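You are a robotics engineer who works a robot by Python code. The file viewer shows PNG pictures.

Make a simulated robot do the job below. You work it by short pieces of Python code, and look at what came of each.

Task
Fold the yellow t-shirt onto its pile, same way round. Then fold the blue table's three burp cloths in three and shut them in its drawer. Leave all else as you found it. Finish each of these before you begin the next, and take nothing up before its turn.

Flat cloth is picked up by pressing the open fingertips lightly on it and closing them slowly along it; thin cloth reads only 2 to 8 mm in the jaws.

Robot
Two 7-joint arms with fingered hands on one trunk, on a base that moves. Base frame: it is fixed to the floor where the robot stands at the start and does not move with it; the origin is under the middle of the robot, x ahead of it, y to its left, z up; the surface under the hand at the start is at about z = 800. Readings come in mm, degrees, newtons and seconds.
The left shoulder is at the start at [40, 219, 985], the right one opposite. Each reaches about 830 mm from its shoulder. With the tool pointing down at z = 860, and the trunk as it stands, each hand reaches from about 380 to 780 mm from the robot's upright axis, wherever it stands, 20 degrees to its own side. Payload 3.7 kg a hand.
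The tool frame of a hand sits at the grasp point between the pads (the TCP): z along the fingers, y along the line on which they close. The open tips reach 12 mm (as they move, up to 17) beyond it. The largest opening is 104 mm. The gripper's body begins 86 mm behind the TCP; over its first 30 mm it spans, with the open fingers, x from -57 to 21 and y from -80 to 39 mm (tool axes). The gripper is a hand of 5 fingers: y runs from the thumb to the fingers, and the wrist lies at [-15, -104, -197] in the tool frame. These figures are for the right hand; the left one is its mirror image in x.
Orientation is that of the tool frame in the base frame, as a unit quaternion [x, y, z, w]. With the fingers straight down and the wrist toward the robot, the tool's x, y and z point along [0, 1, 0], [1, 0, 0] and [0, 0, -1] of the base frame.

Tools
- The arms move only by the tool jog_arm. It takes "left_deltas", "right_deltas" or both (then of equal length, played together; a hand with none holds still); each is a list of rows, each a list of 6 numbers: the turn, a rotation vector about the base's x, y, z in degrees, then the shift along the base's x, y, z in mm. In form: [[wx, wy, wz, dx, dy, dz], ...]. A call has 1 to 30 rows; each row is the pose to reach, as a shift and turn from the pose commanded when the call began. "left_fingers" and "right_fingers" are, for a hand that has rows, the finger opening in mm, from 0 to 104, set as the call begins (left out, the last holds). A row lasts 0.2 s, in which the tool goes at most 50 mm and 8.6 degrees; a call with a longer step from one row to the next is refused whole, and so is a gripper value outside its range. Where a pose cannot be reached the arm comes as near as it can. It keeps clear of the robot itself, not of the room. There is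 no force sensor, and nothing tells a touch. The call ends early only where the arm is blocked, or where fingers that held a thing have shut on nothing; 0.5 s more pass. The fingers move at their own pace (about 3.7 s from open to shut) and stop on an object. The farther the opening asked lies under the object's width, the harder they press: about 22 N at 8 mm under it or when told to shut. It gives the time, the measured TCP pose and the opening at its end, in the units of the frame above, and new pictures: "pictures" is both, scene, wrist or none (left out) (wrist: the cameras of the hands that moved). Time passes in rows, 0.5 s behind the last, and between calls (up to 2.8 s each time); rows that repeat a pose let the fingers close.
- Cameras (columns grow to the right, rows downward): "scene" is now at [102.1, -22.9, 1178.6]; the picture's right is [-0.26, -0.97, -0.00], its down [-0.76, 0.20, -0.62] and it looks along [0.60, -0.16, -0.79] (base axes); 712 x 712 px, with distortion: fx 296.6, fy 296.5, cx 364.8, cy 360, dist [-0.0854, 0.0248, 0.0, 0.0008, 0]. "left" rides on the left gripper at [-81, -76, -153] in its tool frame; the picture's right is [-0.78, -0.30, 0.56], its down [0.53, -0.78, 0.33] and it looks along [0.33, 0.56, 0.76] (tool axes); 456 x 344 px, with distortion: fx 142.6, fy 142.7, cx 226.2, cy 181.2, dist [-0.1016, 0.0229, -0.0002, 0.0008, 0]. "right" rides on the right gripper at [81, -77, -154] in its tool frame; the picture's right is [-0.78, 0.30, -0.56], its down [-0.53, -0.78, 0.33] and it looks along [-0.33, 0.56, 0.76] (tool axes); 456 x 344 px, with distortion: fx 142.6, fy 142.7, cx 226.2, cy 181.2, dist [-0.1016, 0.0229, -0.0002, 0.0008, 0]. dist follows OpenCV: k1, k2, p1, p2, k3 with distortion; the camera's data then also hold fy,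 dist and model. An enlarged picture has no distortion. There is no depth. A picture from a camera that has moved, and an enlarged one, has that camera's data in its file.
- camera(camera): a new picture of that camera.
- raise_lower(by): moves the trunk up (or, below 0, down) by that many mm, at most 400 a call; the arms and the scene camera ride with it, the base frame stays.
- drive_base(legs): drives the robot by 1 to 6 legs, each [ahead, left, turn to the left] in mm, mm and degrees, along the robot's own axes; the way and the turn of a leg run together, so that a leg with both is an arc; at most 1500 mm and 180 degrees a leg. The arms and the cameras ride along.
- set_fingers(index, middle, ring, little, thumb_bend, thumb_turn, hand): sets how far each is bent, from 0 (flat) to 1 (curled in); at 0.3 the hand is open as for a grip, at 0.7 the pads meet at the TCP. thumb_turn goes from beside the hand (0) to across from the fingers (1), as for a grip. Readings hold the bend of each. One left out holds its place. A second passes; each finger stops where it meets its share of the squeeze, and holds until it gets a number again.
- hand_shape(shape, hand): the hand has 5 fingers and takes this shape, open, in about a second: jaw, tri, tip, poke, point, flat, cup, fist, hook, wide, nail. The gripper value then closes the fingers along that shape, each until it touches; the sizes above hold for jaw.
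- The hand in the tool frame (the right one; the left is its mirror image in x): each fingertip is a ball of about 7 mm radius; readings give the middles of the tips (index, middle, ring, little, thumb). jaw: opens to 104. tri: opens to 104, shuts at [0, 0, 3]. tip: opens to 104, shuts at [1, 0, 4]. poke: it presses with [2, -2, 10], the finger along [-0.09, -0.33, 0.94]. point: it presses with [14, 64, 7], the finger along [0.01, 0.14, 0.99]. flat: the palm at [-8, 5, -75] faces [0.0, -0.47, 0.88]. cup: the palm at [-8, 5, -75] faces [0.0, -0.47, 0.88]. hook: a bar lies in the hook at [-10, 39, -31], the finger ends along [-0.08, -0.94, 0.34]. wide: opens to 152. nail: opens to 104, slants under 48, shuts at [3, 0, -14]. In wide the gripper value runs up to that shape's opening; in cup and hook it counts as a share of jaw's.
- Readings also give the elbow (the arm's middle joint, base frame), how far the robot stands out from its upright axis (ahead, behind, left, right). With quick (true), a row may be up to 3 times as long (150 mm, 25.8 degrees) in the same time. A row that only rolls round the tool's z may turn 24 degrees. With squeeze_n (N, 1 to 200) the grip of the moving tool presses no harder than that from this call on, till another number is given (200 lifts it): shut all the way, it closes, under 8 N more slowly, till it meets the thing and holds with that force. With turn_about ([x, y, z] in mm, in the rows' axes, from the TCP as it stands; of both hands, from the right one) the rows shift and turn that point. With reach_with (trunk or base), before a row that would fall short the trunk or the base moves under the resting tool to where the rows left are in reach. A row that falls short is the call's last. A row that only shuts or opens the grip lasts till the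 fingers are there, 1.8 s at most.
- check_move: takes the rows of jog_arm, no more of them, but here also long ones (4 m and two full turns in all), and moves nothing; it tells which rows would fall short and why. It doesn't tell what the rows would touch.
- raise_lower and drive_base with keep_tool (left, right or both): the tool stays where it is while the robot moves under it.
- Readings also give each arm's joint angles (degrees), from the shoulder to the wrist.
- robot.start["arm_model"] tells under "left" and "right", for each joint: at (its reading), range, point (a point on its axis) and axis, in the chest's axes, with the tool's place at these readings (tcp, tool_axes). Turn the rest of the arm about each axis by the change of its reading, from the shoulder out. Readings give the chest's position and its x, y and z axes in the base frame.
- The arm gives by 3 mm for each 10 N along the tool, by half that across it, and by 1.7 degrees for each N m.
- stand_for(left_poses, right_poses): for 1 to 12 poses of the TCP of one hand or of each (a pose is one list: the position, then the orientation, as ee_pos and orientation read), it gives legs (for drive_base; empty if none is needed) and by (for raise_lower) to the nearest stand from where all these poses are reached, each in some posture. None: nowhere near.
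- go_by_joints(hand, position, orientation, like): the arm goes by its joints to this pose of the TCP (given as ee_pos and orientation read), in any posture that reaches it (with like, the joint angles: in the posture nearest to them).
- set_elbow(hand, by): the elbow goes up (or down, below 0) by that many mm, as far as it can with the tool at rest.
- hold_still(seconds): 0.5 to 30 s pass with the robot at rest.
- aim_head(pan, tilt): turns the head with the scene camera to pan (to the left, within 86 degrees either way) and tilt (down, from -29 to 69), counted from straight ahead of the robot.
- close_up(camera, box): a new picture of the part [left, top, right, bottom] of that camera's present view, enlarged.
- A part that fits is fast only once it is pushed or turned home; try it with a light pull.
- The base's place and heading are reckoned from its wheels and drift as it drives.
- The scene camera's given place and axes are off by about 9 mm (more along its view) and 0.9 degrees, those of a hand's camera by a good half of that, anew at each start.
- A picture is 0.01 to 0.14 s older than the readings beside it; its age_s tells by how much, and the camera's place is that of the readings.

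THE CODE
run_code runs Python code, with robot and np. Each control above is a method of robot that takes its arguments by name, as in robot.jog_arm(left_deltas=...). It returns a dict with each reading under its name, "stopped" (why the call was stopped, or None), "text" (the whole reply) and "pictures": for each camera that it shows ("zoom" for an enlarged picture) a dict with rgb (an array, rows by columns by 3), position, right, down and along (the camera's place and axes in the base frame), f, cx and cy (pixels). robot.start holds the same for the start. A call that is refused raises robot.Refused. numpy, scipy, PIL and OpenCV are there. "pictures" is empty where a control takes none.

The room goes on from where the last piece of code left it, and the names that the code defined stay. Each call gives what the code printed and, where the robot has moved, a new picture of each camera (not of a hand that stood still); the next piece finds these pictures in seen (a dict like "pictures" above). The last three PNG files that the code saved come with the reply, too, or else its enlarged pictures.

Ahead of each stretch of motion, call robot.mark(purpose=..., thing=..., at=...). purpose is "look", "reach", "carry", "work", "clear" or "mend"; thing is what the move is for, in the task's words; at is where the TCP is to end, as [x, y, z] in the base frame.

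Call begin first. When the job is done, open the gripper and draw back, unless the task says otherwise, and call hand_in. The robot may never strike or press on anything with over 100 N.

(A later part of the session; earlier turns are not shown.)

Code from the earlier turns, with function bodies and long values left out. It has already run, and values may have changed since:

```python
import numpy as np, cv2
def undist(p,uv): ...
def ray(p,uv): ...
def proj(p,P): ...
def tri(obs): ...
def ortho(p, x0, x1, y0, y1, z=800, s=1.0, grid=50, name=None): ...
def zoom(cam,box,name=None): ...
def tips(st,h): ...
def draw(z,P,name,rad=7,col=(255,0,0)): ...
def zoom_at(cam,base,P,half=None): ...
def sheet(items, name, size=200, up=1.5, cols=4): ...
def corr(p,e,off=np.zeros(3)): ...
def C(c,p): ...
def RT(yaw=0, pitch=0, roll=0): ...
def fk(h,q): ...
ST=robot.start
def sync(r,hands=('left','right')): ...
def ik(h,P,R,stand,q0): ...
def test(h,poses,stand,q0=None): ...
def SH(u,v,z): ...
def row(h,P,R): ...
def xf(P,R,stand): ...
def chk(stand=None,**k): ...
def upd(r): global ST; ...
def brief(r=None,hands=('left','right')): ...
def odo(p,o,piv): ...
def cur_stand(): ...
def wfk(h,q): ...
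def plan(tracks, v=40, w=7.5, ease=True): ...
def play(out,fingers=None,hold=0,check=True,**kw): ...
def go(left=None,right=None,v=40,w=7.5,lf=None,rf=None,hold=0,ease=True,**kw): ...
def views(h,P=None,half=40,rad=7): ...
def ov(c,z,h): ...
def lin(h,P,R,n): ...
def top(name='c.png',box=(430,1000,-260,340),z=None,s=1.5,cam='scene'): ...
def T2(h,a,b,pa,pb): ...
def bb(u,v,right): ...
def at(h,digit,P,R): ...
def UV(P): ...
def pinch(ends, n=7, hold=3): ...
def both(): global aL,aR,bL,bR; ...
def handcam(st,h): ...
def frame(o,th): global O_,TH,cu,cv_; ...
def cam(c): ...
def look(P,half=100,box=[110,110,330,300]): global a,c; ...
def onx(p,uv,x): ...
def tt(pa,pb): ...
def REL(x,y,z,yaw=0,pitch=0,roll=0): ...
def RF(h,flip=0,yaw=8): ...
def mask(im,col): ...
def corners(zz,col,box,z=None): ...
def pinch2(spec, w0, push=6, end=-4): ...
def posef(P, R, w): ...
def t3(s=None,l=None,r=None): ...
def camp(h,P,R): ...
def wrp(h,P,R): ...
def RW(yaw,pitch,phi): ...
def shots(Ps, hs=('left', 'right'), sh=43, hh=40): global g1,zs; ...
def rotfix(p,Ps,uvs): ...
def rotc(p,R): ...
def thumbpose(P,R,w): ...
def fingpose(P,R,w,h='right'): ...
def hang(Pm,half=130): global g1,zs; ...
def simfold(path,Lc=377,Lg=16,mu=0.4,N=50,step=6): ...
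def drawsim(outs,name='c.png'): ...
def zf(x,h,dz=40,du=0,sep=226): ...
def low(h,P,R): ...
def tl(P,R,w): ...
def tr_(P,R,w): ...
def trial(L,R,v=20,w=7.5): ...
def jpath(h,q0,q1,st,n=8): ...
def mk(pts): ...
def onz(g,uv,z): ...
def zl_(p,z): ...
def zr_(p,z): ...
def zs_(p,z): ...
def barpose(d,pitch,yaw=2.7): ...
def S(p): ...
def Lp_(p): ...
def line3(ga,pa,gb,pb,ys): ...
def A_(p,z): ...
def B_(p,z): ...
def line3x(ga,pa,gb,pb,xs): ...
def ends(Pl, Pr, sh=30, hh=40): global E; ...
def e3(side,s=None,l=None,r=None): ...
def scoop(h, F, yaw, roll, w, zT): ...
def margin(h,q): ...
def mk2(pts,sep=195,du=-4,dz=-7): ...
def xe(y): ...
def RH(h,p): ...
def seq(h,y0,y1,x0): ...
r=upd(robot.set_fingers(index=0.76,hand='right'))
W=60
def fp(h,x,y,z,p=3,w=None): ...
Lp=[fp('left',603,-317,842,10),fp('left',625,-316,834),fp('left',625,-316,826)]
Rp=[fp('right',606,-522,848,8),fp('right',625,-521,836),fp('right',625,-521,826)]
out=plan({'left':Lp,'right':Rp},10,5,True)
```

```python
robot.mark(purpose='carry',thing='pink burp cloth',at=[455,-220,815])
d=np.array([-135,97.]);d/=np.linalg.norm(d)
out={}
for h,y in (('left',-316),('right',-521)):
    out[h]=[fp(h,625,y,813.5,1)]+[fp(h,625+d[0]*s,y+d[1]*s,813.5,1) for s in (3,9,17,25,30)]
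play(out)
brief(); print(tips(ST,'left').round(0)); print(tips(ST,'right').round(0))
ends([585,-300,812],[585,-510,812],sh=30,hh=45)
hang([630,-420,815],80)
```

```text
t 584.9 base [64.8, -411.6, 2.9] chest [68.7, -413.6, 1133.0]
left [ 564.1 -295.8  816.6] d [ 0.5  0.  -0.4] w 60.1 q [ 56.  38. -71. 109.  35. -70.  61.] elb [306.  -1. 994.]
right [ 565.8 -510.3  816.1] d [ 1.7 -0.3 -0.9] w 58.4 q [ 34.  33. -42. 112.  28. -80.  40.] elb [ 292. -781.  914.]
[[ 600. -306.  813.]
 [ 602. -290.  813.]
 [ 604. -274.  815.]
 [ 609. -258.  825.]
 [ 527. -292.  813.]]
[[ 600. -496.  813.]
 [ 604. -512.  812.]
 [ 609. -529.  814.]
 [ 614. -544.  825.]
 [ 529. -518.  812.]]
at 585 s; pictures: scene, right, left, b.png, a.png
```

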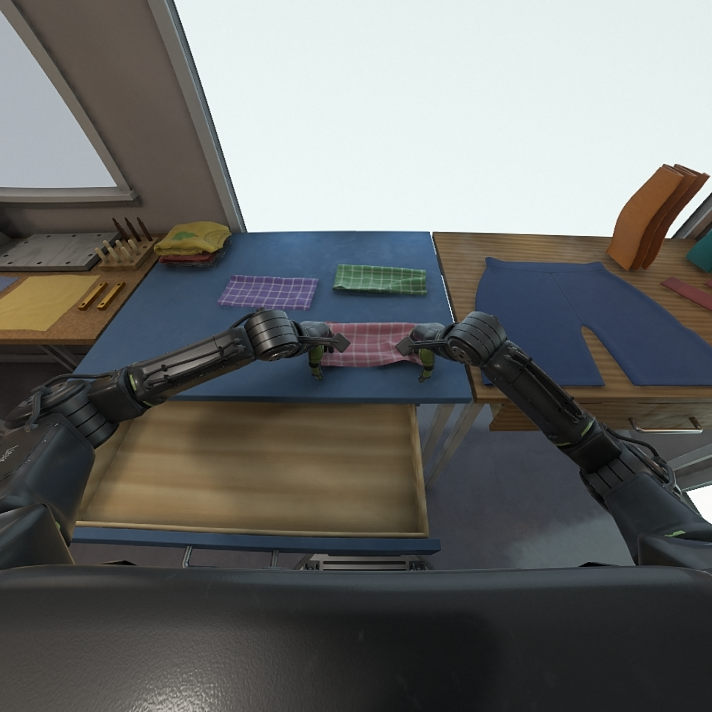

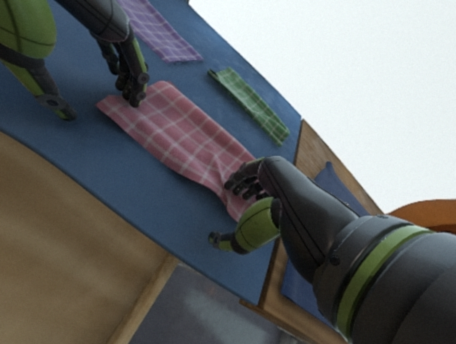

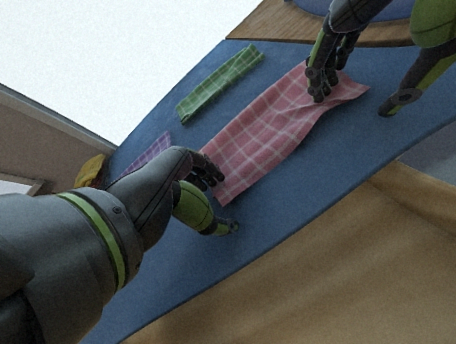

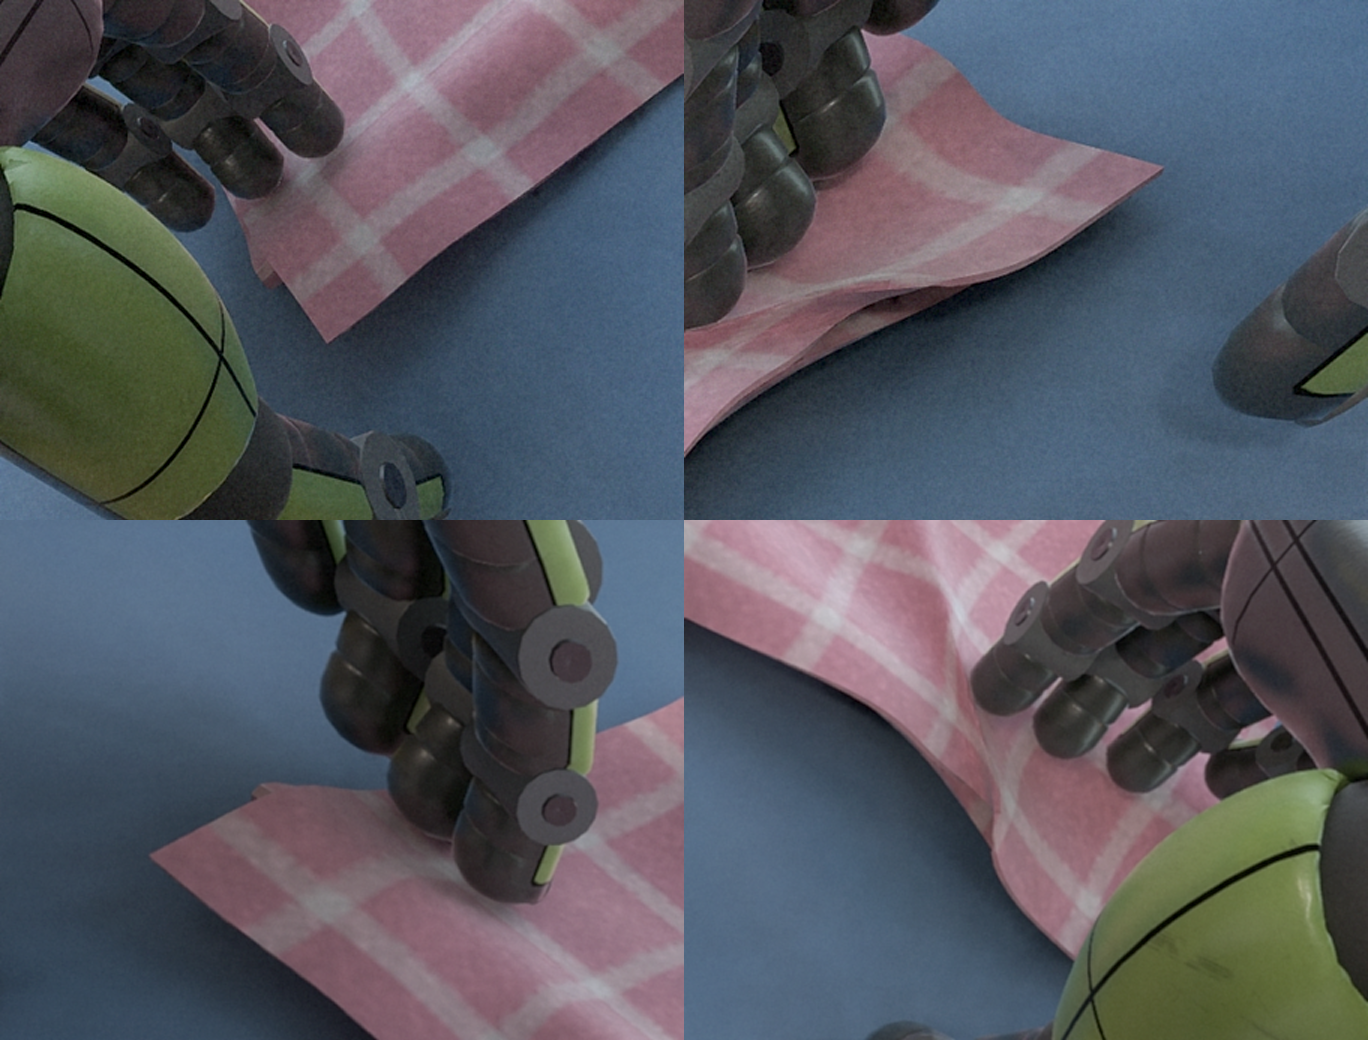

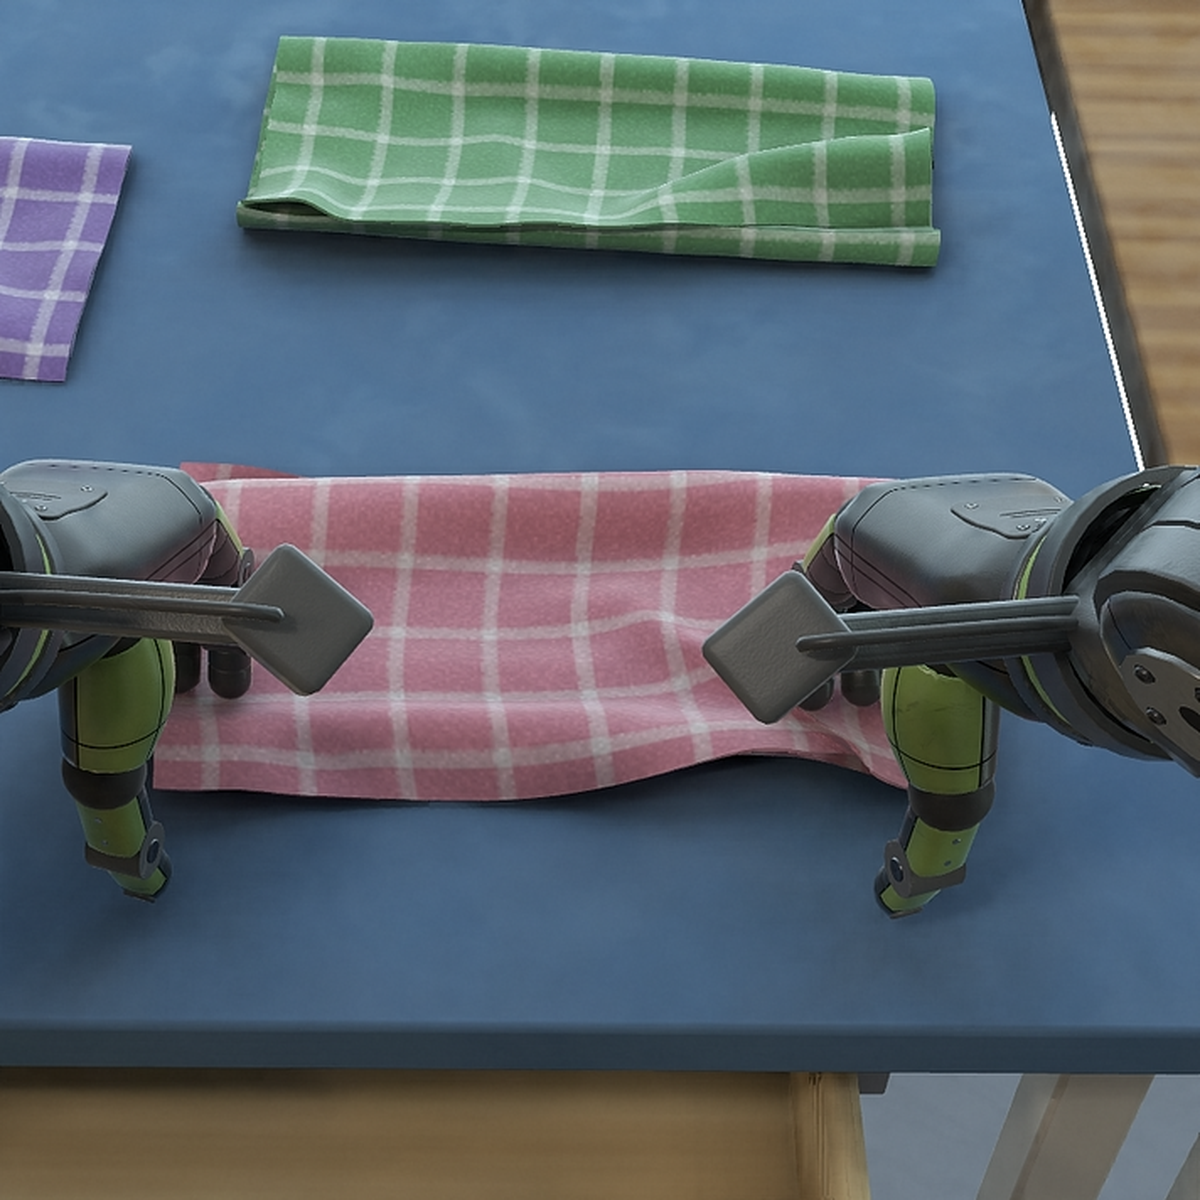

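```python
xy={h:np.array([625,y])+d*30 for h,y in (('left',-316),('right',-521))}
robot.mark(purpose='mend',thing='pink burp cloth',at=[564,-296,813])
play({h:[fp(h,*xy[h],811.5,-0.5),fp(h,*xy[h],809.5,-2)] for h in xy})
brief(); print(tips(ST,'left').round(1)); print(tips(ST,'right').round(1)); print(ST['left_bend'],ST['right_bend'])
ends([585,-300,812],[585,-510,812],sh=30,hh=45)
hang([630,-420,815],80)
```

```text
t 585.7 base [64.8, -411.6, 2.9] chest [68.8, -413.8, 1133.0]
left [ 565.1 -295.9  815.6] d [ 1.2 -0.1  0.6] w 60.1 q [ 57.  37. -71. 106.  38. -71.  59.] elb [311.  -6. 996.]
right [ 566.2 -510.6  814.4] d [ 1.9 -0.6 -0.6] w 58.4 q [ 35.  32. -42. 110.  31. -82.  40.] elb [ 299. -776.  916.]
[[ 601.  -306.6  810.8]
 [ 603.2 -289.7  810.1]
 [ 605.1 -274.1  812.6]
 [ 610.7 -258.2  822.1]
 [ 528.3 -291.6  814.2]]
[[ 600.7 -496.1  809.5]
 [ 604.5 -512.6  808.1]
 [ 609.2 -529.8  810.2]
 [ 614.8 -544.4  821.2]
 [ 529.2 -518.5  812.4]]
[0.47, 0.47, 0.47, 0.47, 0.47, 1.0] [0.47, 0.47, 0.47, 0.47, 0.49, 1.0]
at 586 s; pictures: scene, b.png, a.png
```

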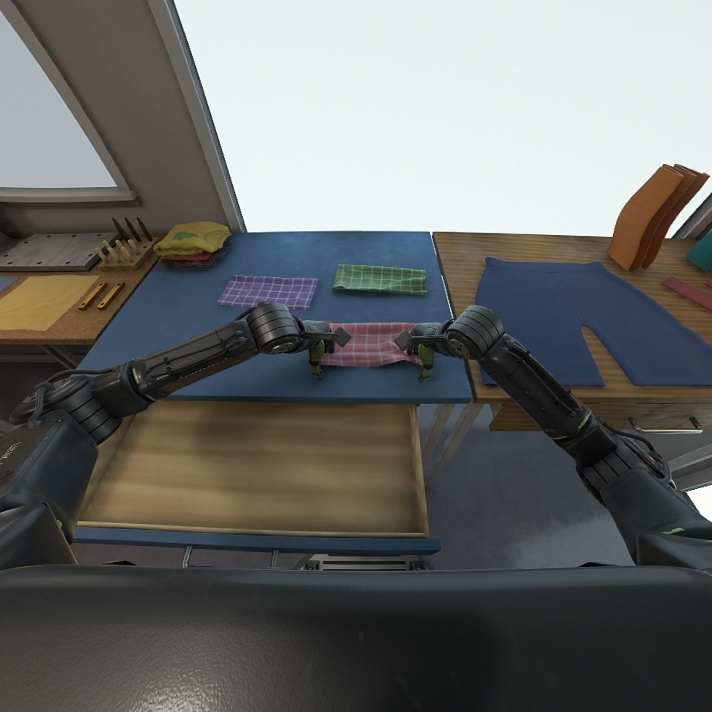

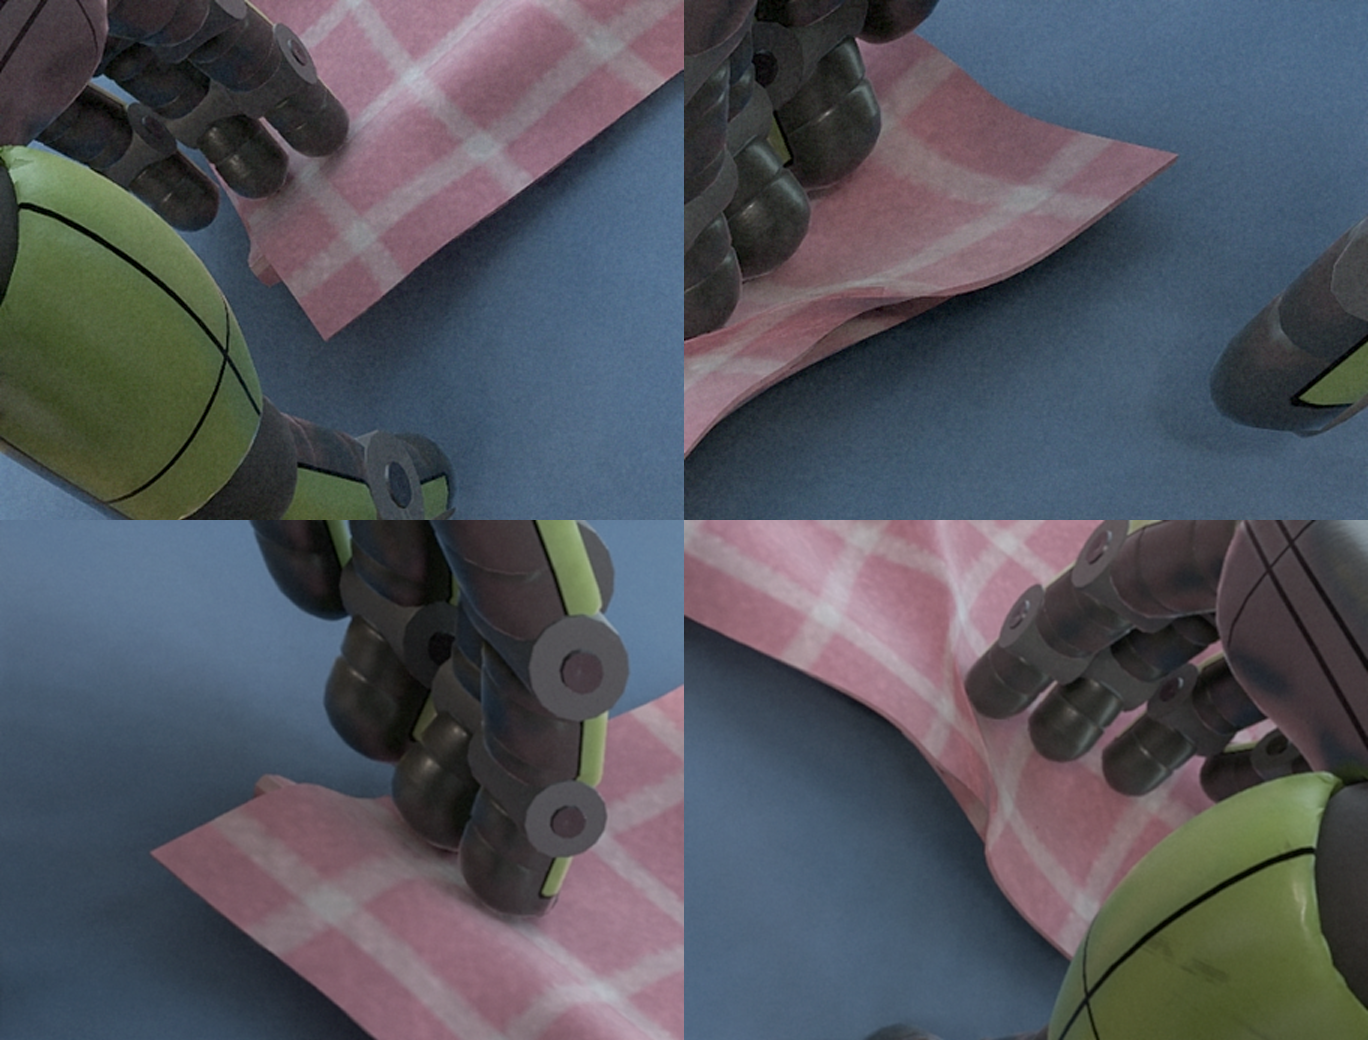

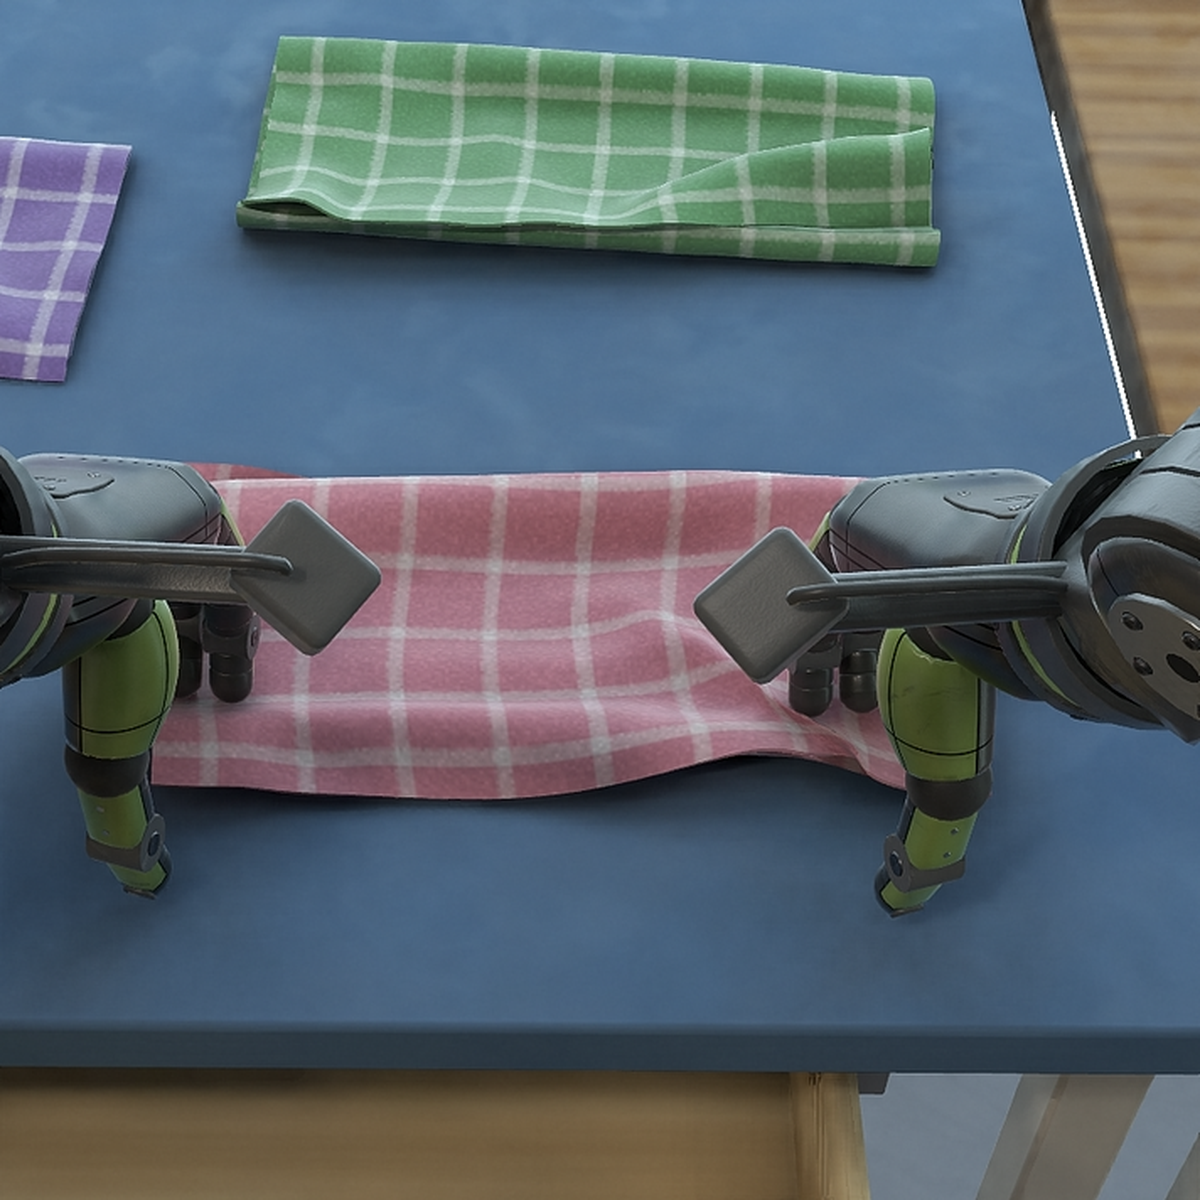

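```python
zz={'left':808.5,'right':806.5}
dd=np.array([0.94,-0.34])
play({h:[fp(h,*xy[h],zz[h],-3.5)]+[fp(h,*(xy[h]+dd*s),zz[h],-3.5) for s in (2,6,10,14)] for h in xy})
brief(); print(tips(ST,'left').round(1)); print(tips(ST,'right').round(1)); print(ST['left_bend'],ST['right_bend'])
ends([585,-300,812],[585,-510,812],sh=30,hh=45)
hang([630,-420,815],80)
```

```text
t 587.3 base [64.8, -411.6, 2.9] chest [68.0, -414.2, 1133.2]
left [ 577.5 -301.1  816.3] d [ 0.3 -0.5  1.4] w 59.4 q [ 59.  34. -71. 102.  41. -72.  57.] elb [322. -17. 998.]
right [ 579.2 -514.3  812.6] d [ 1.6  0.4 -0.3] w 58.2 q [ 37.  31. -41. 106.  33. -81.  37.] elb [ 307. -772.  920.]
[[ 613.3 -311.7  810.5]
 [ 614.3 -294.9  809.9]
 [ 617.4 -279.2  812.5]
 [ 623.2 -263.3  821.9]
 [ 540.7 -296.8  815.8]]
[[ 613.5 -499.8  806.8]
 [ 617.3 -516.3  805.2]
 [ 622.1 -533.5  807.3]
 [ 627.9 -548.1  818.2]
 [ 542.2 -522.2  811.6]]
[0.47, 0.48, 0.47, 0.47, 0.47, 1.0] [0.47, 0.47, 0.47, 0.47, 0.49, 1.0]
at 587 s; pictures: scene, right, left, b.png, a.png
```

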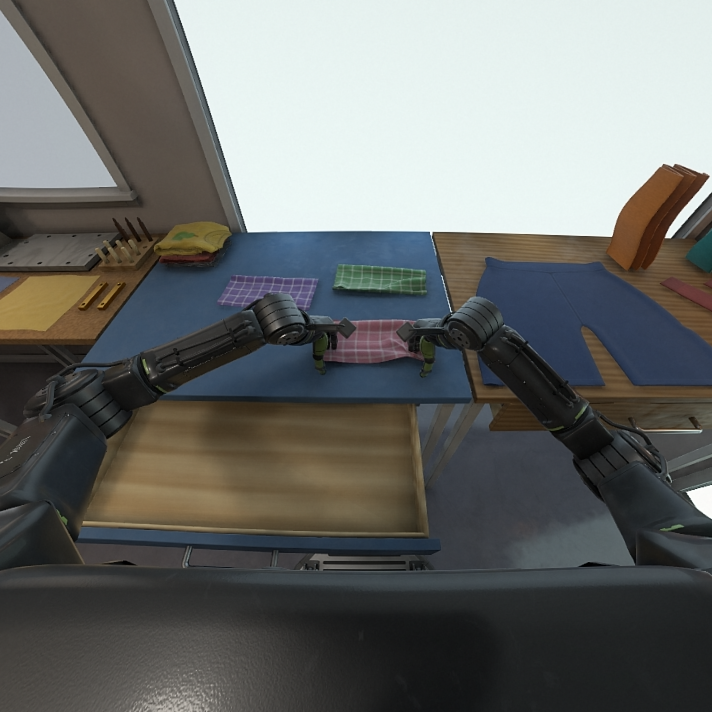

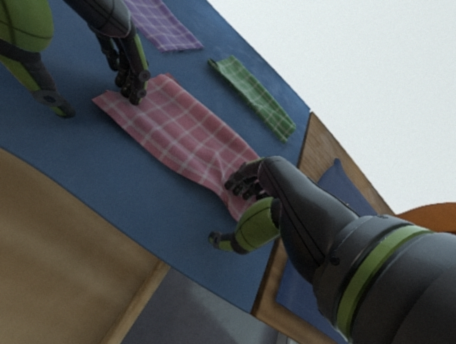

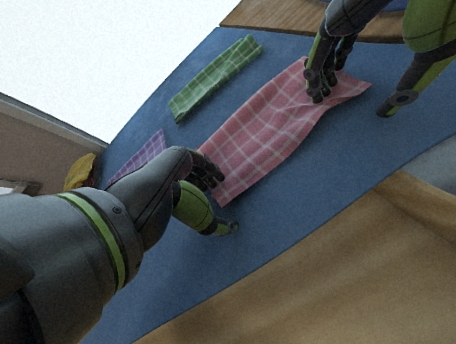

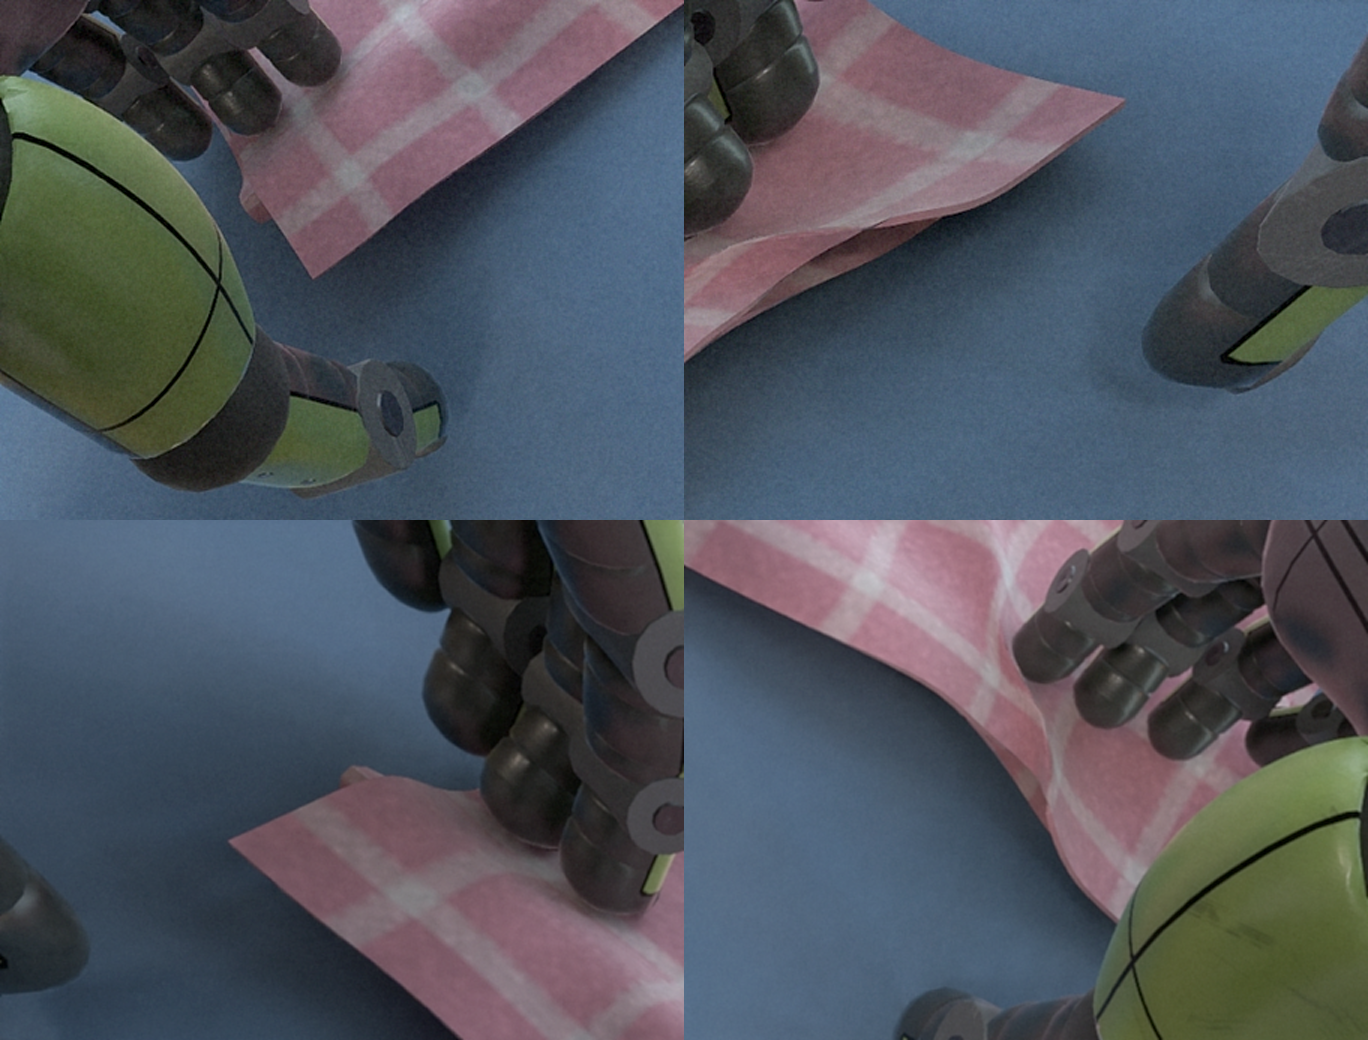

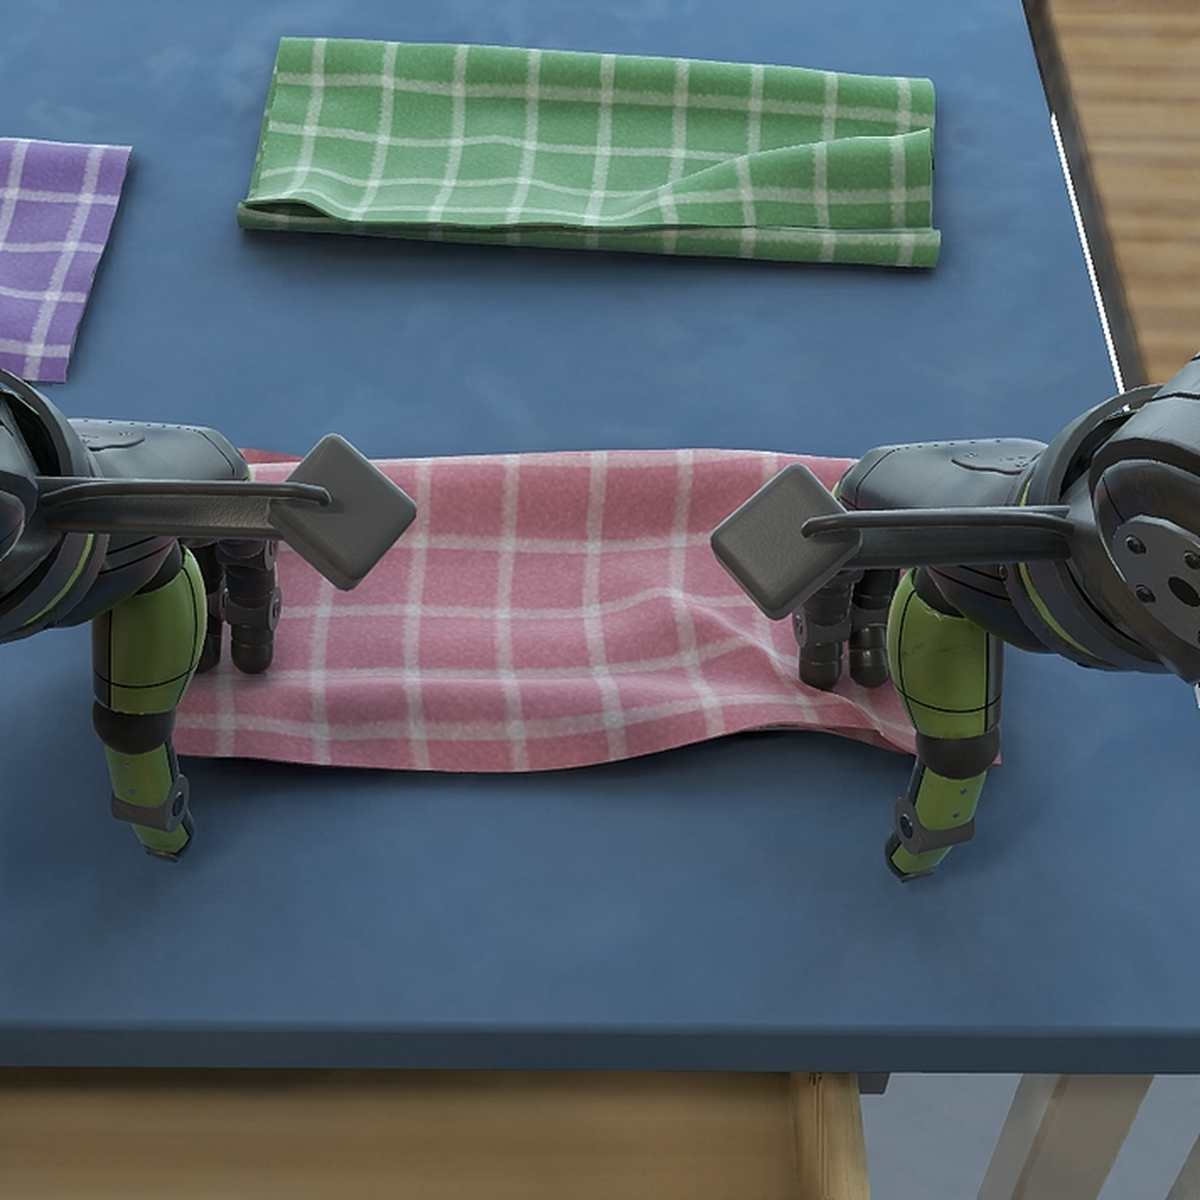

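```python
p0={h:xy[h]+dd*14 for h in xy}
p1={'left':p0['left']+[27,-13],'right':p0['right']+[27,-8]}
zl={'left':813,'right':811.5}; zz={'left':808.5,'right':805.5}
out={h:[fp(h,*p0[h],zl[h],-2)]+[fp(h,*(p0[h]+(p1[h]-p0[h])*s),zl[h],-2) for s in (.15,.4,.65,.88,1)]+[fp(h,*p1[h],zz[h],-3.5)] for h in xy}
play(out)
brief(); print(p1); print(tips(ST,'left').round(1)); print(tips(ST,'right').round(1))
ends([605,-305,812],[605,-520,812],sh=30,hh=45)
hang([630,-420,815],80)
```

```text
t 589.1 base [64.8, -411.6, 2.9] chest [68.8, -414.1, 1134.2]
left [ 605.  -313.8  816. ] d [ 0.8 -0.2  1.1] w 60.3 q [ 61.  30. -72.  95.  42. -70.  54.] elb [ 338.  -37. 1003.]
right [ 606.4 -522.7  812.7] d [1.8 0.  0.8] w 59.4 q [ 40.  30. -41. 100.  34. -79.  34.] elb [ 318. -767.  928.]
{'left': array([ 640.8, -316.3]), 'right': array([ 640.8, -516.3])}
[[ 640.8 -324.5  810.1]
 [ 642.  -307.6  809.8]
 [ 644.9 -291.9  812. ]
 [ 650.7 -276.   821.4]
 [ 568.2 -309.5  815.6]]
[[ 640.7 -508.1  806.8]
 [ 644.5 -524.6  805.4]
 [ 649.4 -541.8  807.5]
 [ 655.2 -556.4  818.5]
 [ 569.4 -530.7  811.7]]
at 589 s; pictures: scene, right, left, b.png, a.png
```

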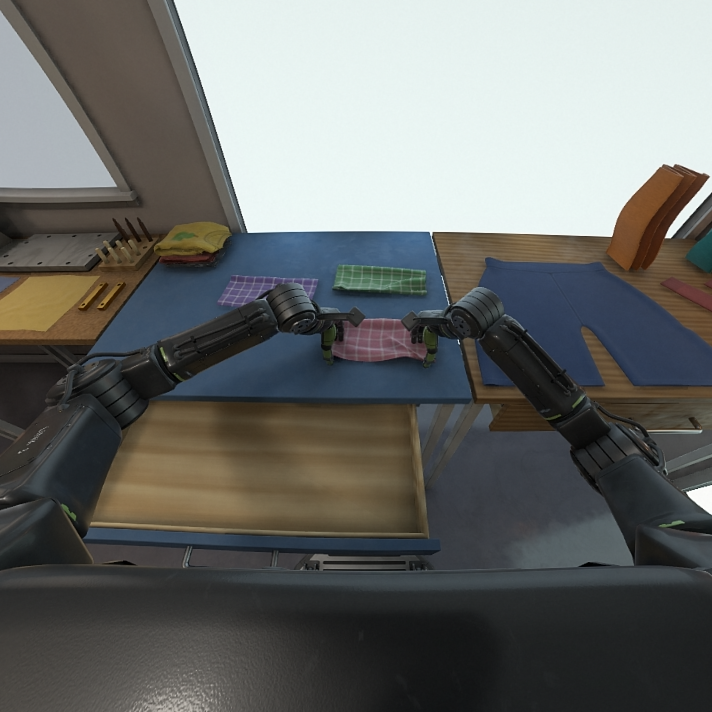

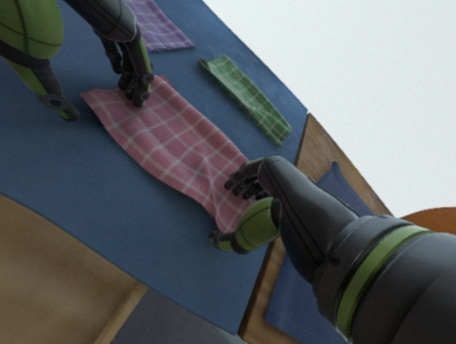

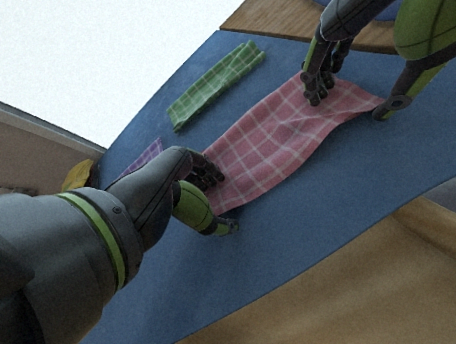

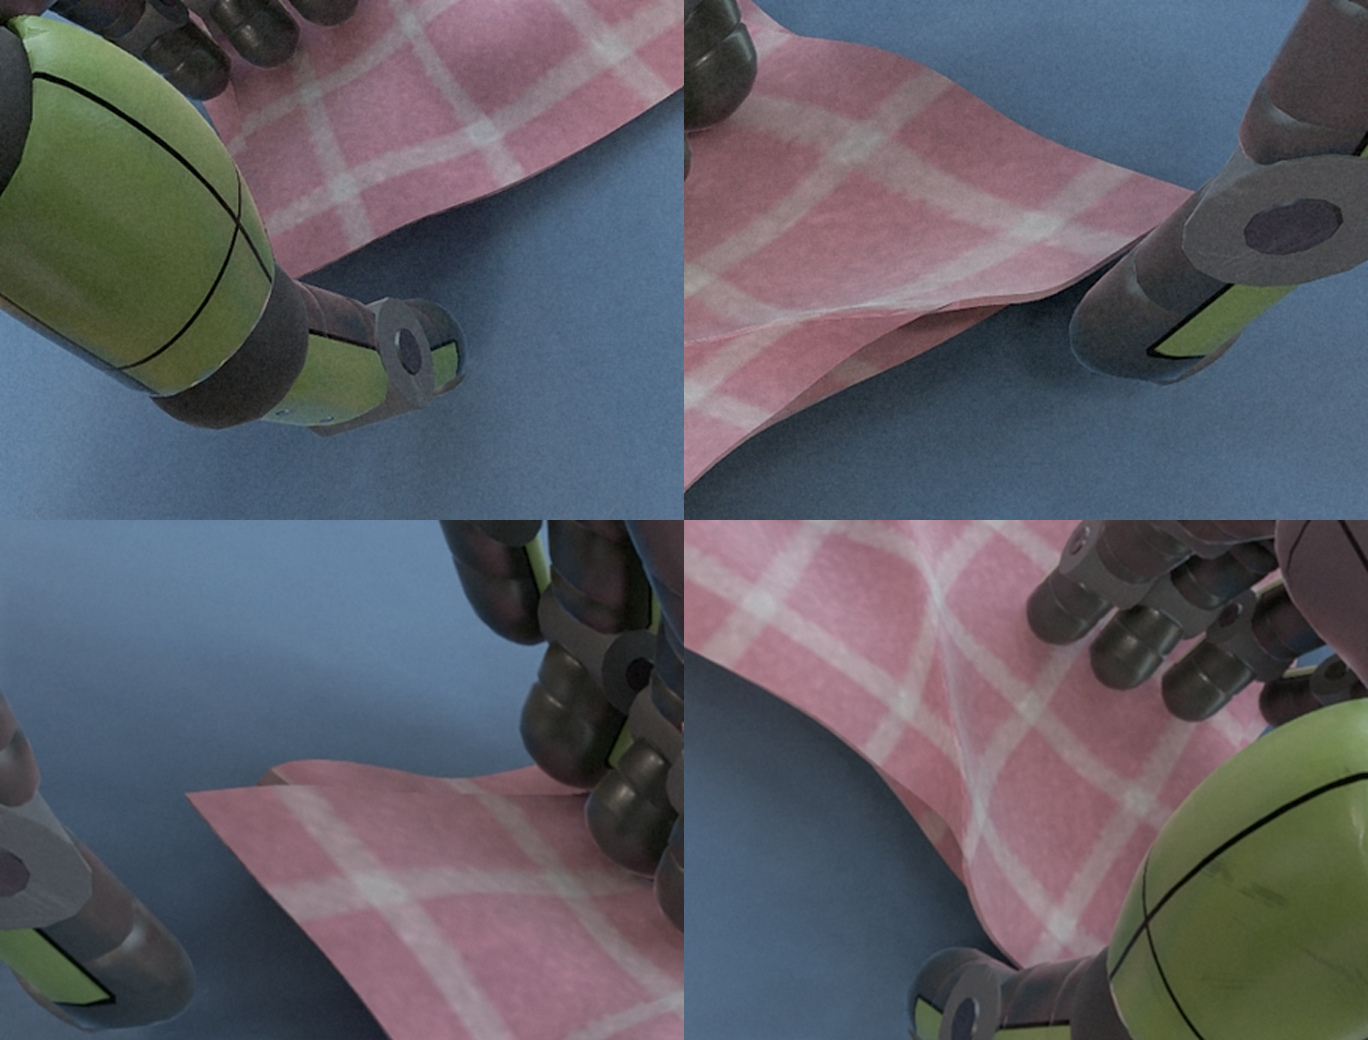

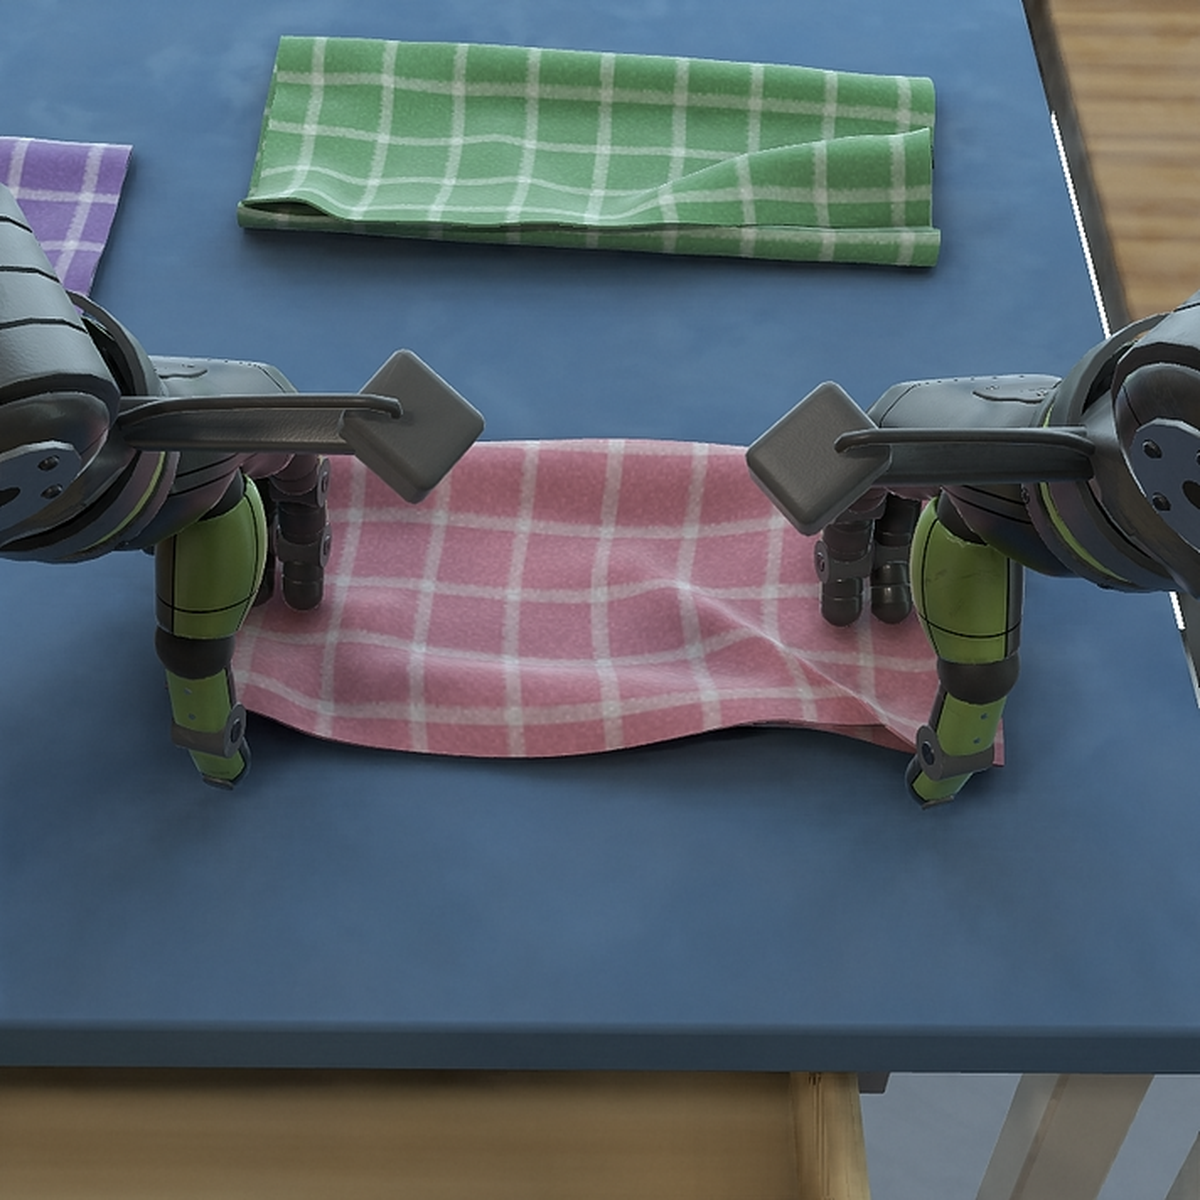

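```python
zz={'left':807.8,'right':804.8}
p2={'left':np.array([517.,-221.5]),'right':np.array([530.,-421.5])}
robot.mark(purpose='carry',thing='pink burp cloth',at=[450,-218,815])
ss=np.cumsum([.03,.07,.1,.1,.1,.1,.1,.1,.1,.1,.07,.03])
out={h:[fp(h,*p1[h],zz[h],-3.5)]+[fp(h,*(p1[h]+(p2[h]-p1[h])*s),zz[h],-3.5) for s in ss] for h in xy}
play(out)
brief(); print(tips(ST,'left').round(1)); print(tips(ST,'right').round(1))
ends([490,-215,808],[500,-425,808],sh=40,hh=50)
hang([520,-320,810],100)
```

```text
t 592.1 base [64.8, -411.6, 2.9] chest [67.5, -413.3, 1133.9]
left [ 482.4 -219.6  816.4] d [ 2.  -0.7  2.2] w 60.3 q [ 51.  56. -69. 124.  40. -68.  60.] elb [ 233.   69. 1020.]
right [ 496.  -427.8  811.9] d [2.2 0.2 0.7] w 59.2 q [ 34.  22. -51. 118.  20. -93.  51.] elb [ 302. -724.  892.]
[[ 518.2 -230.4  810.7]
 [ 520.  -214.   809.5]
 [ 522.4 -197.9  812.7]
 [ 528.2 -182.   822.2]
 [ 445.6 -215.2  815.8]]
[[ 530.4 -413.4  806.1]
 [ 534.1 -429.9  804.7]
 [ 538.9 -447.1  806.8]
 [ 544.7 -461.7  817.7]
 [ 459.  -435.6  810.8]]
at 592 s; pictures: scene, right, left, b.png, a.png
```

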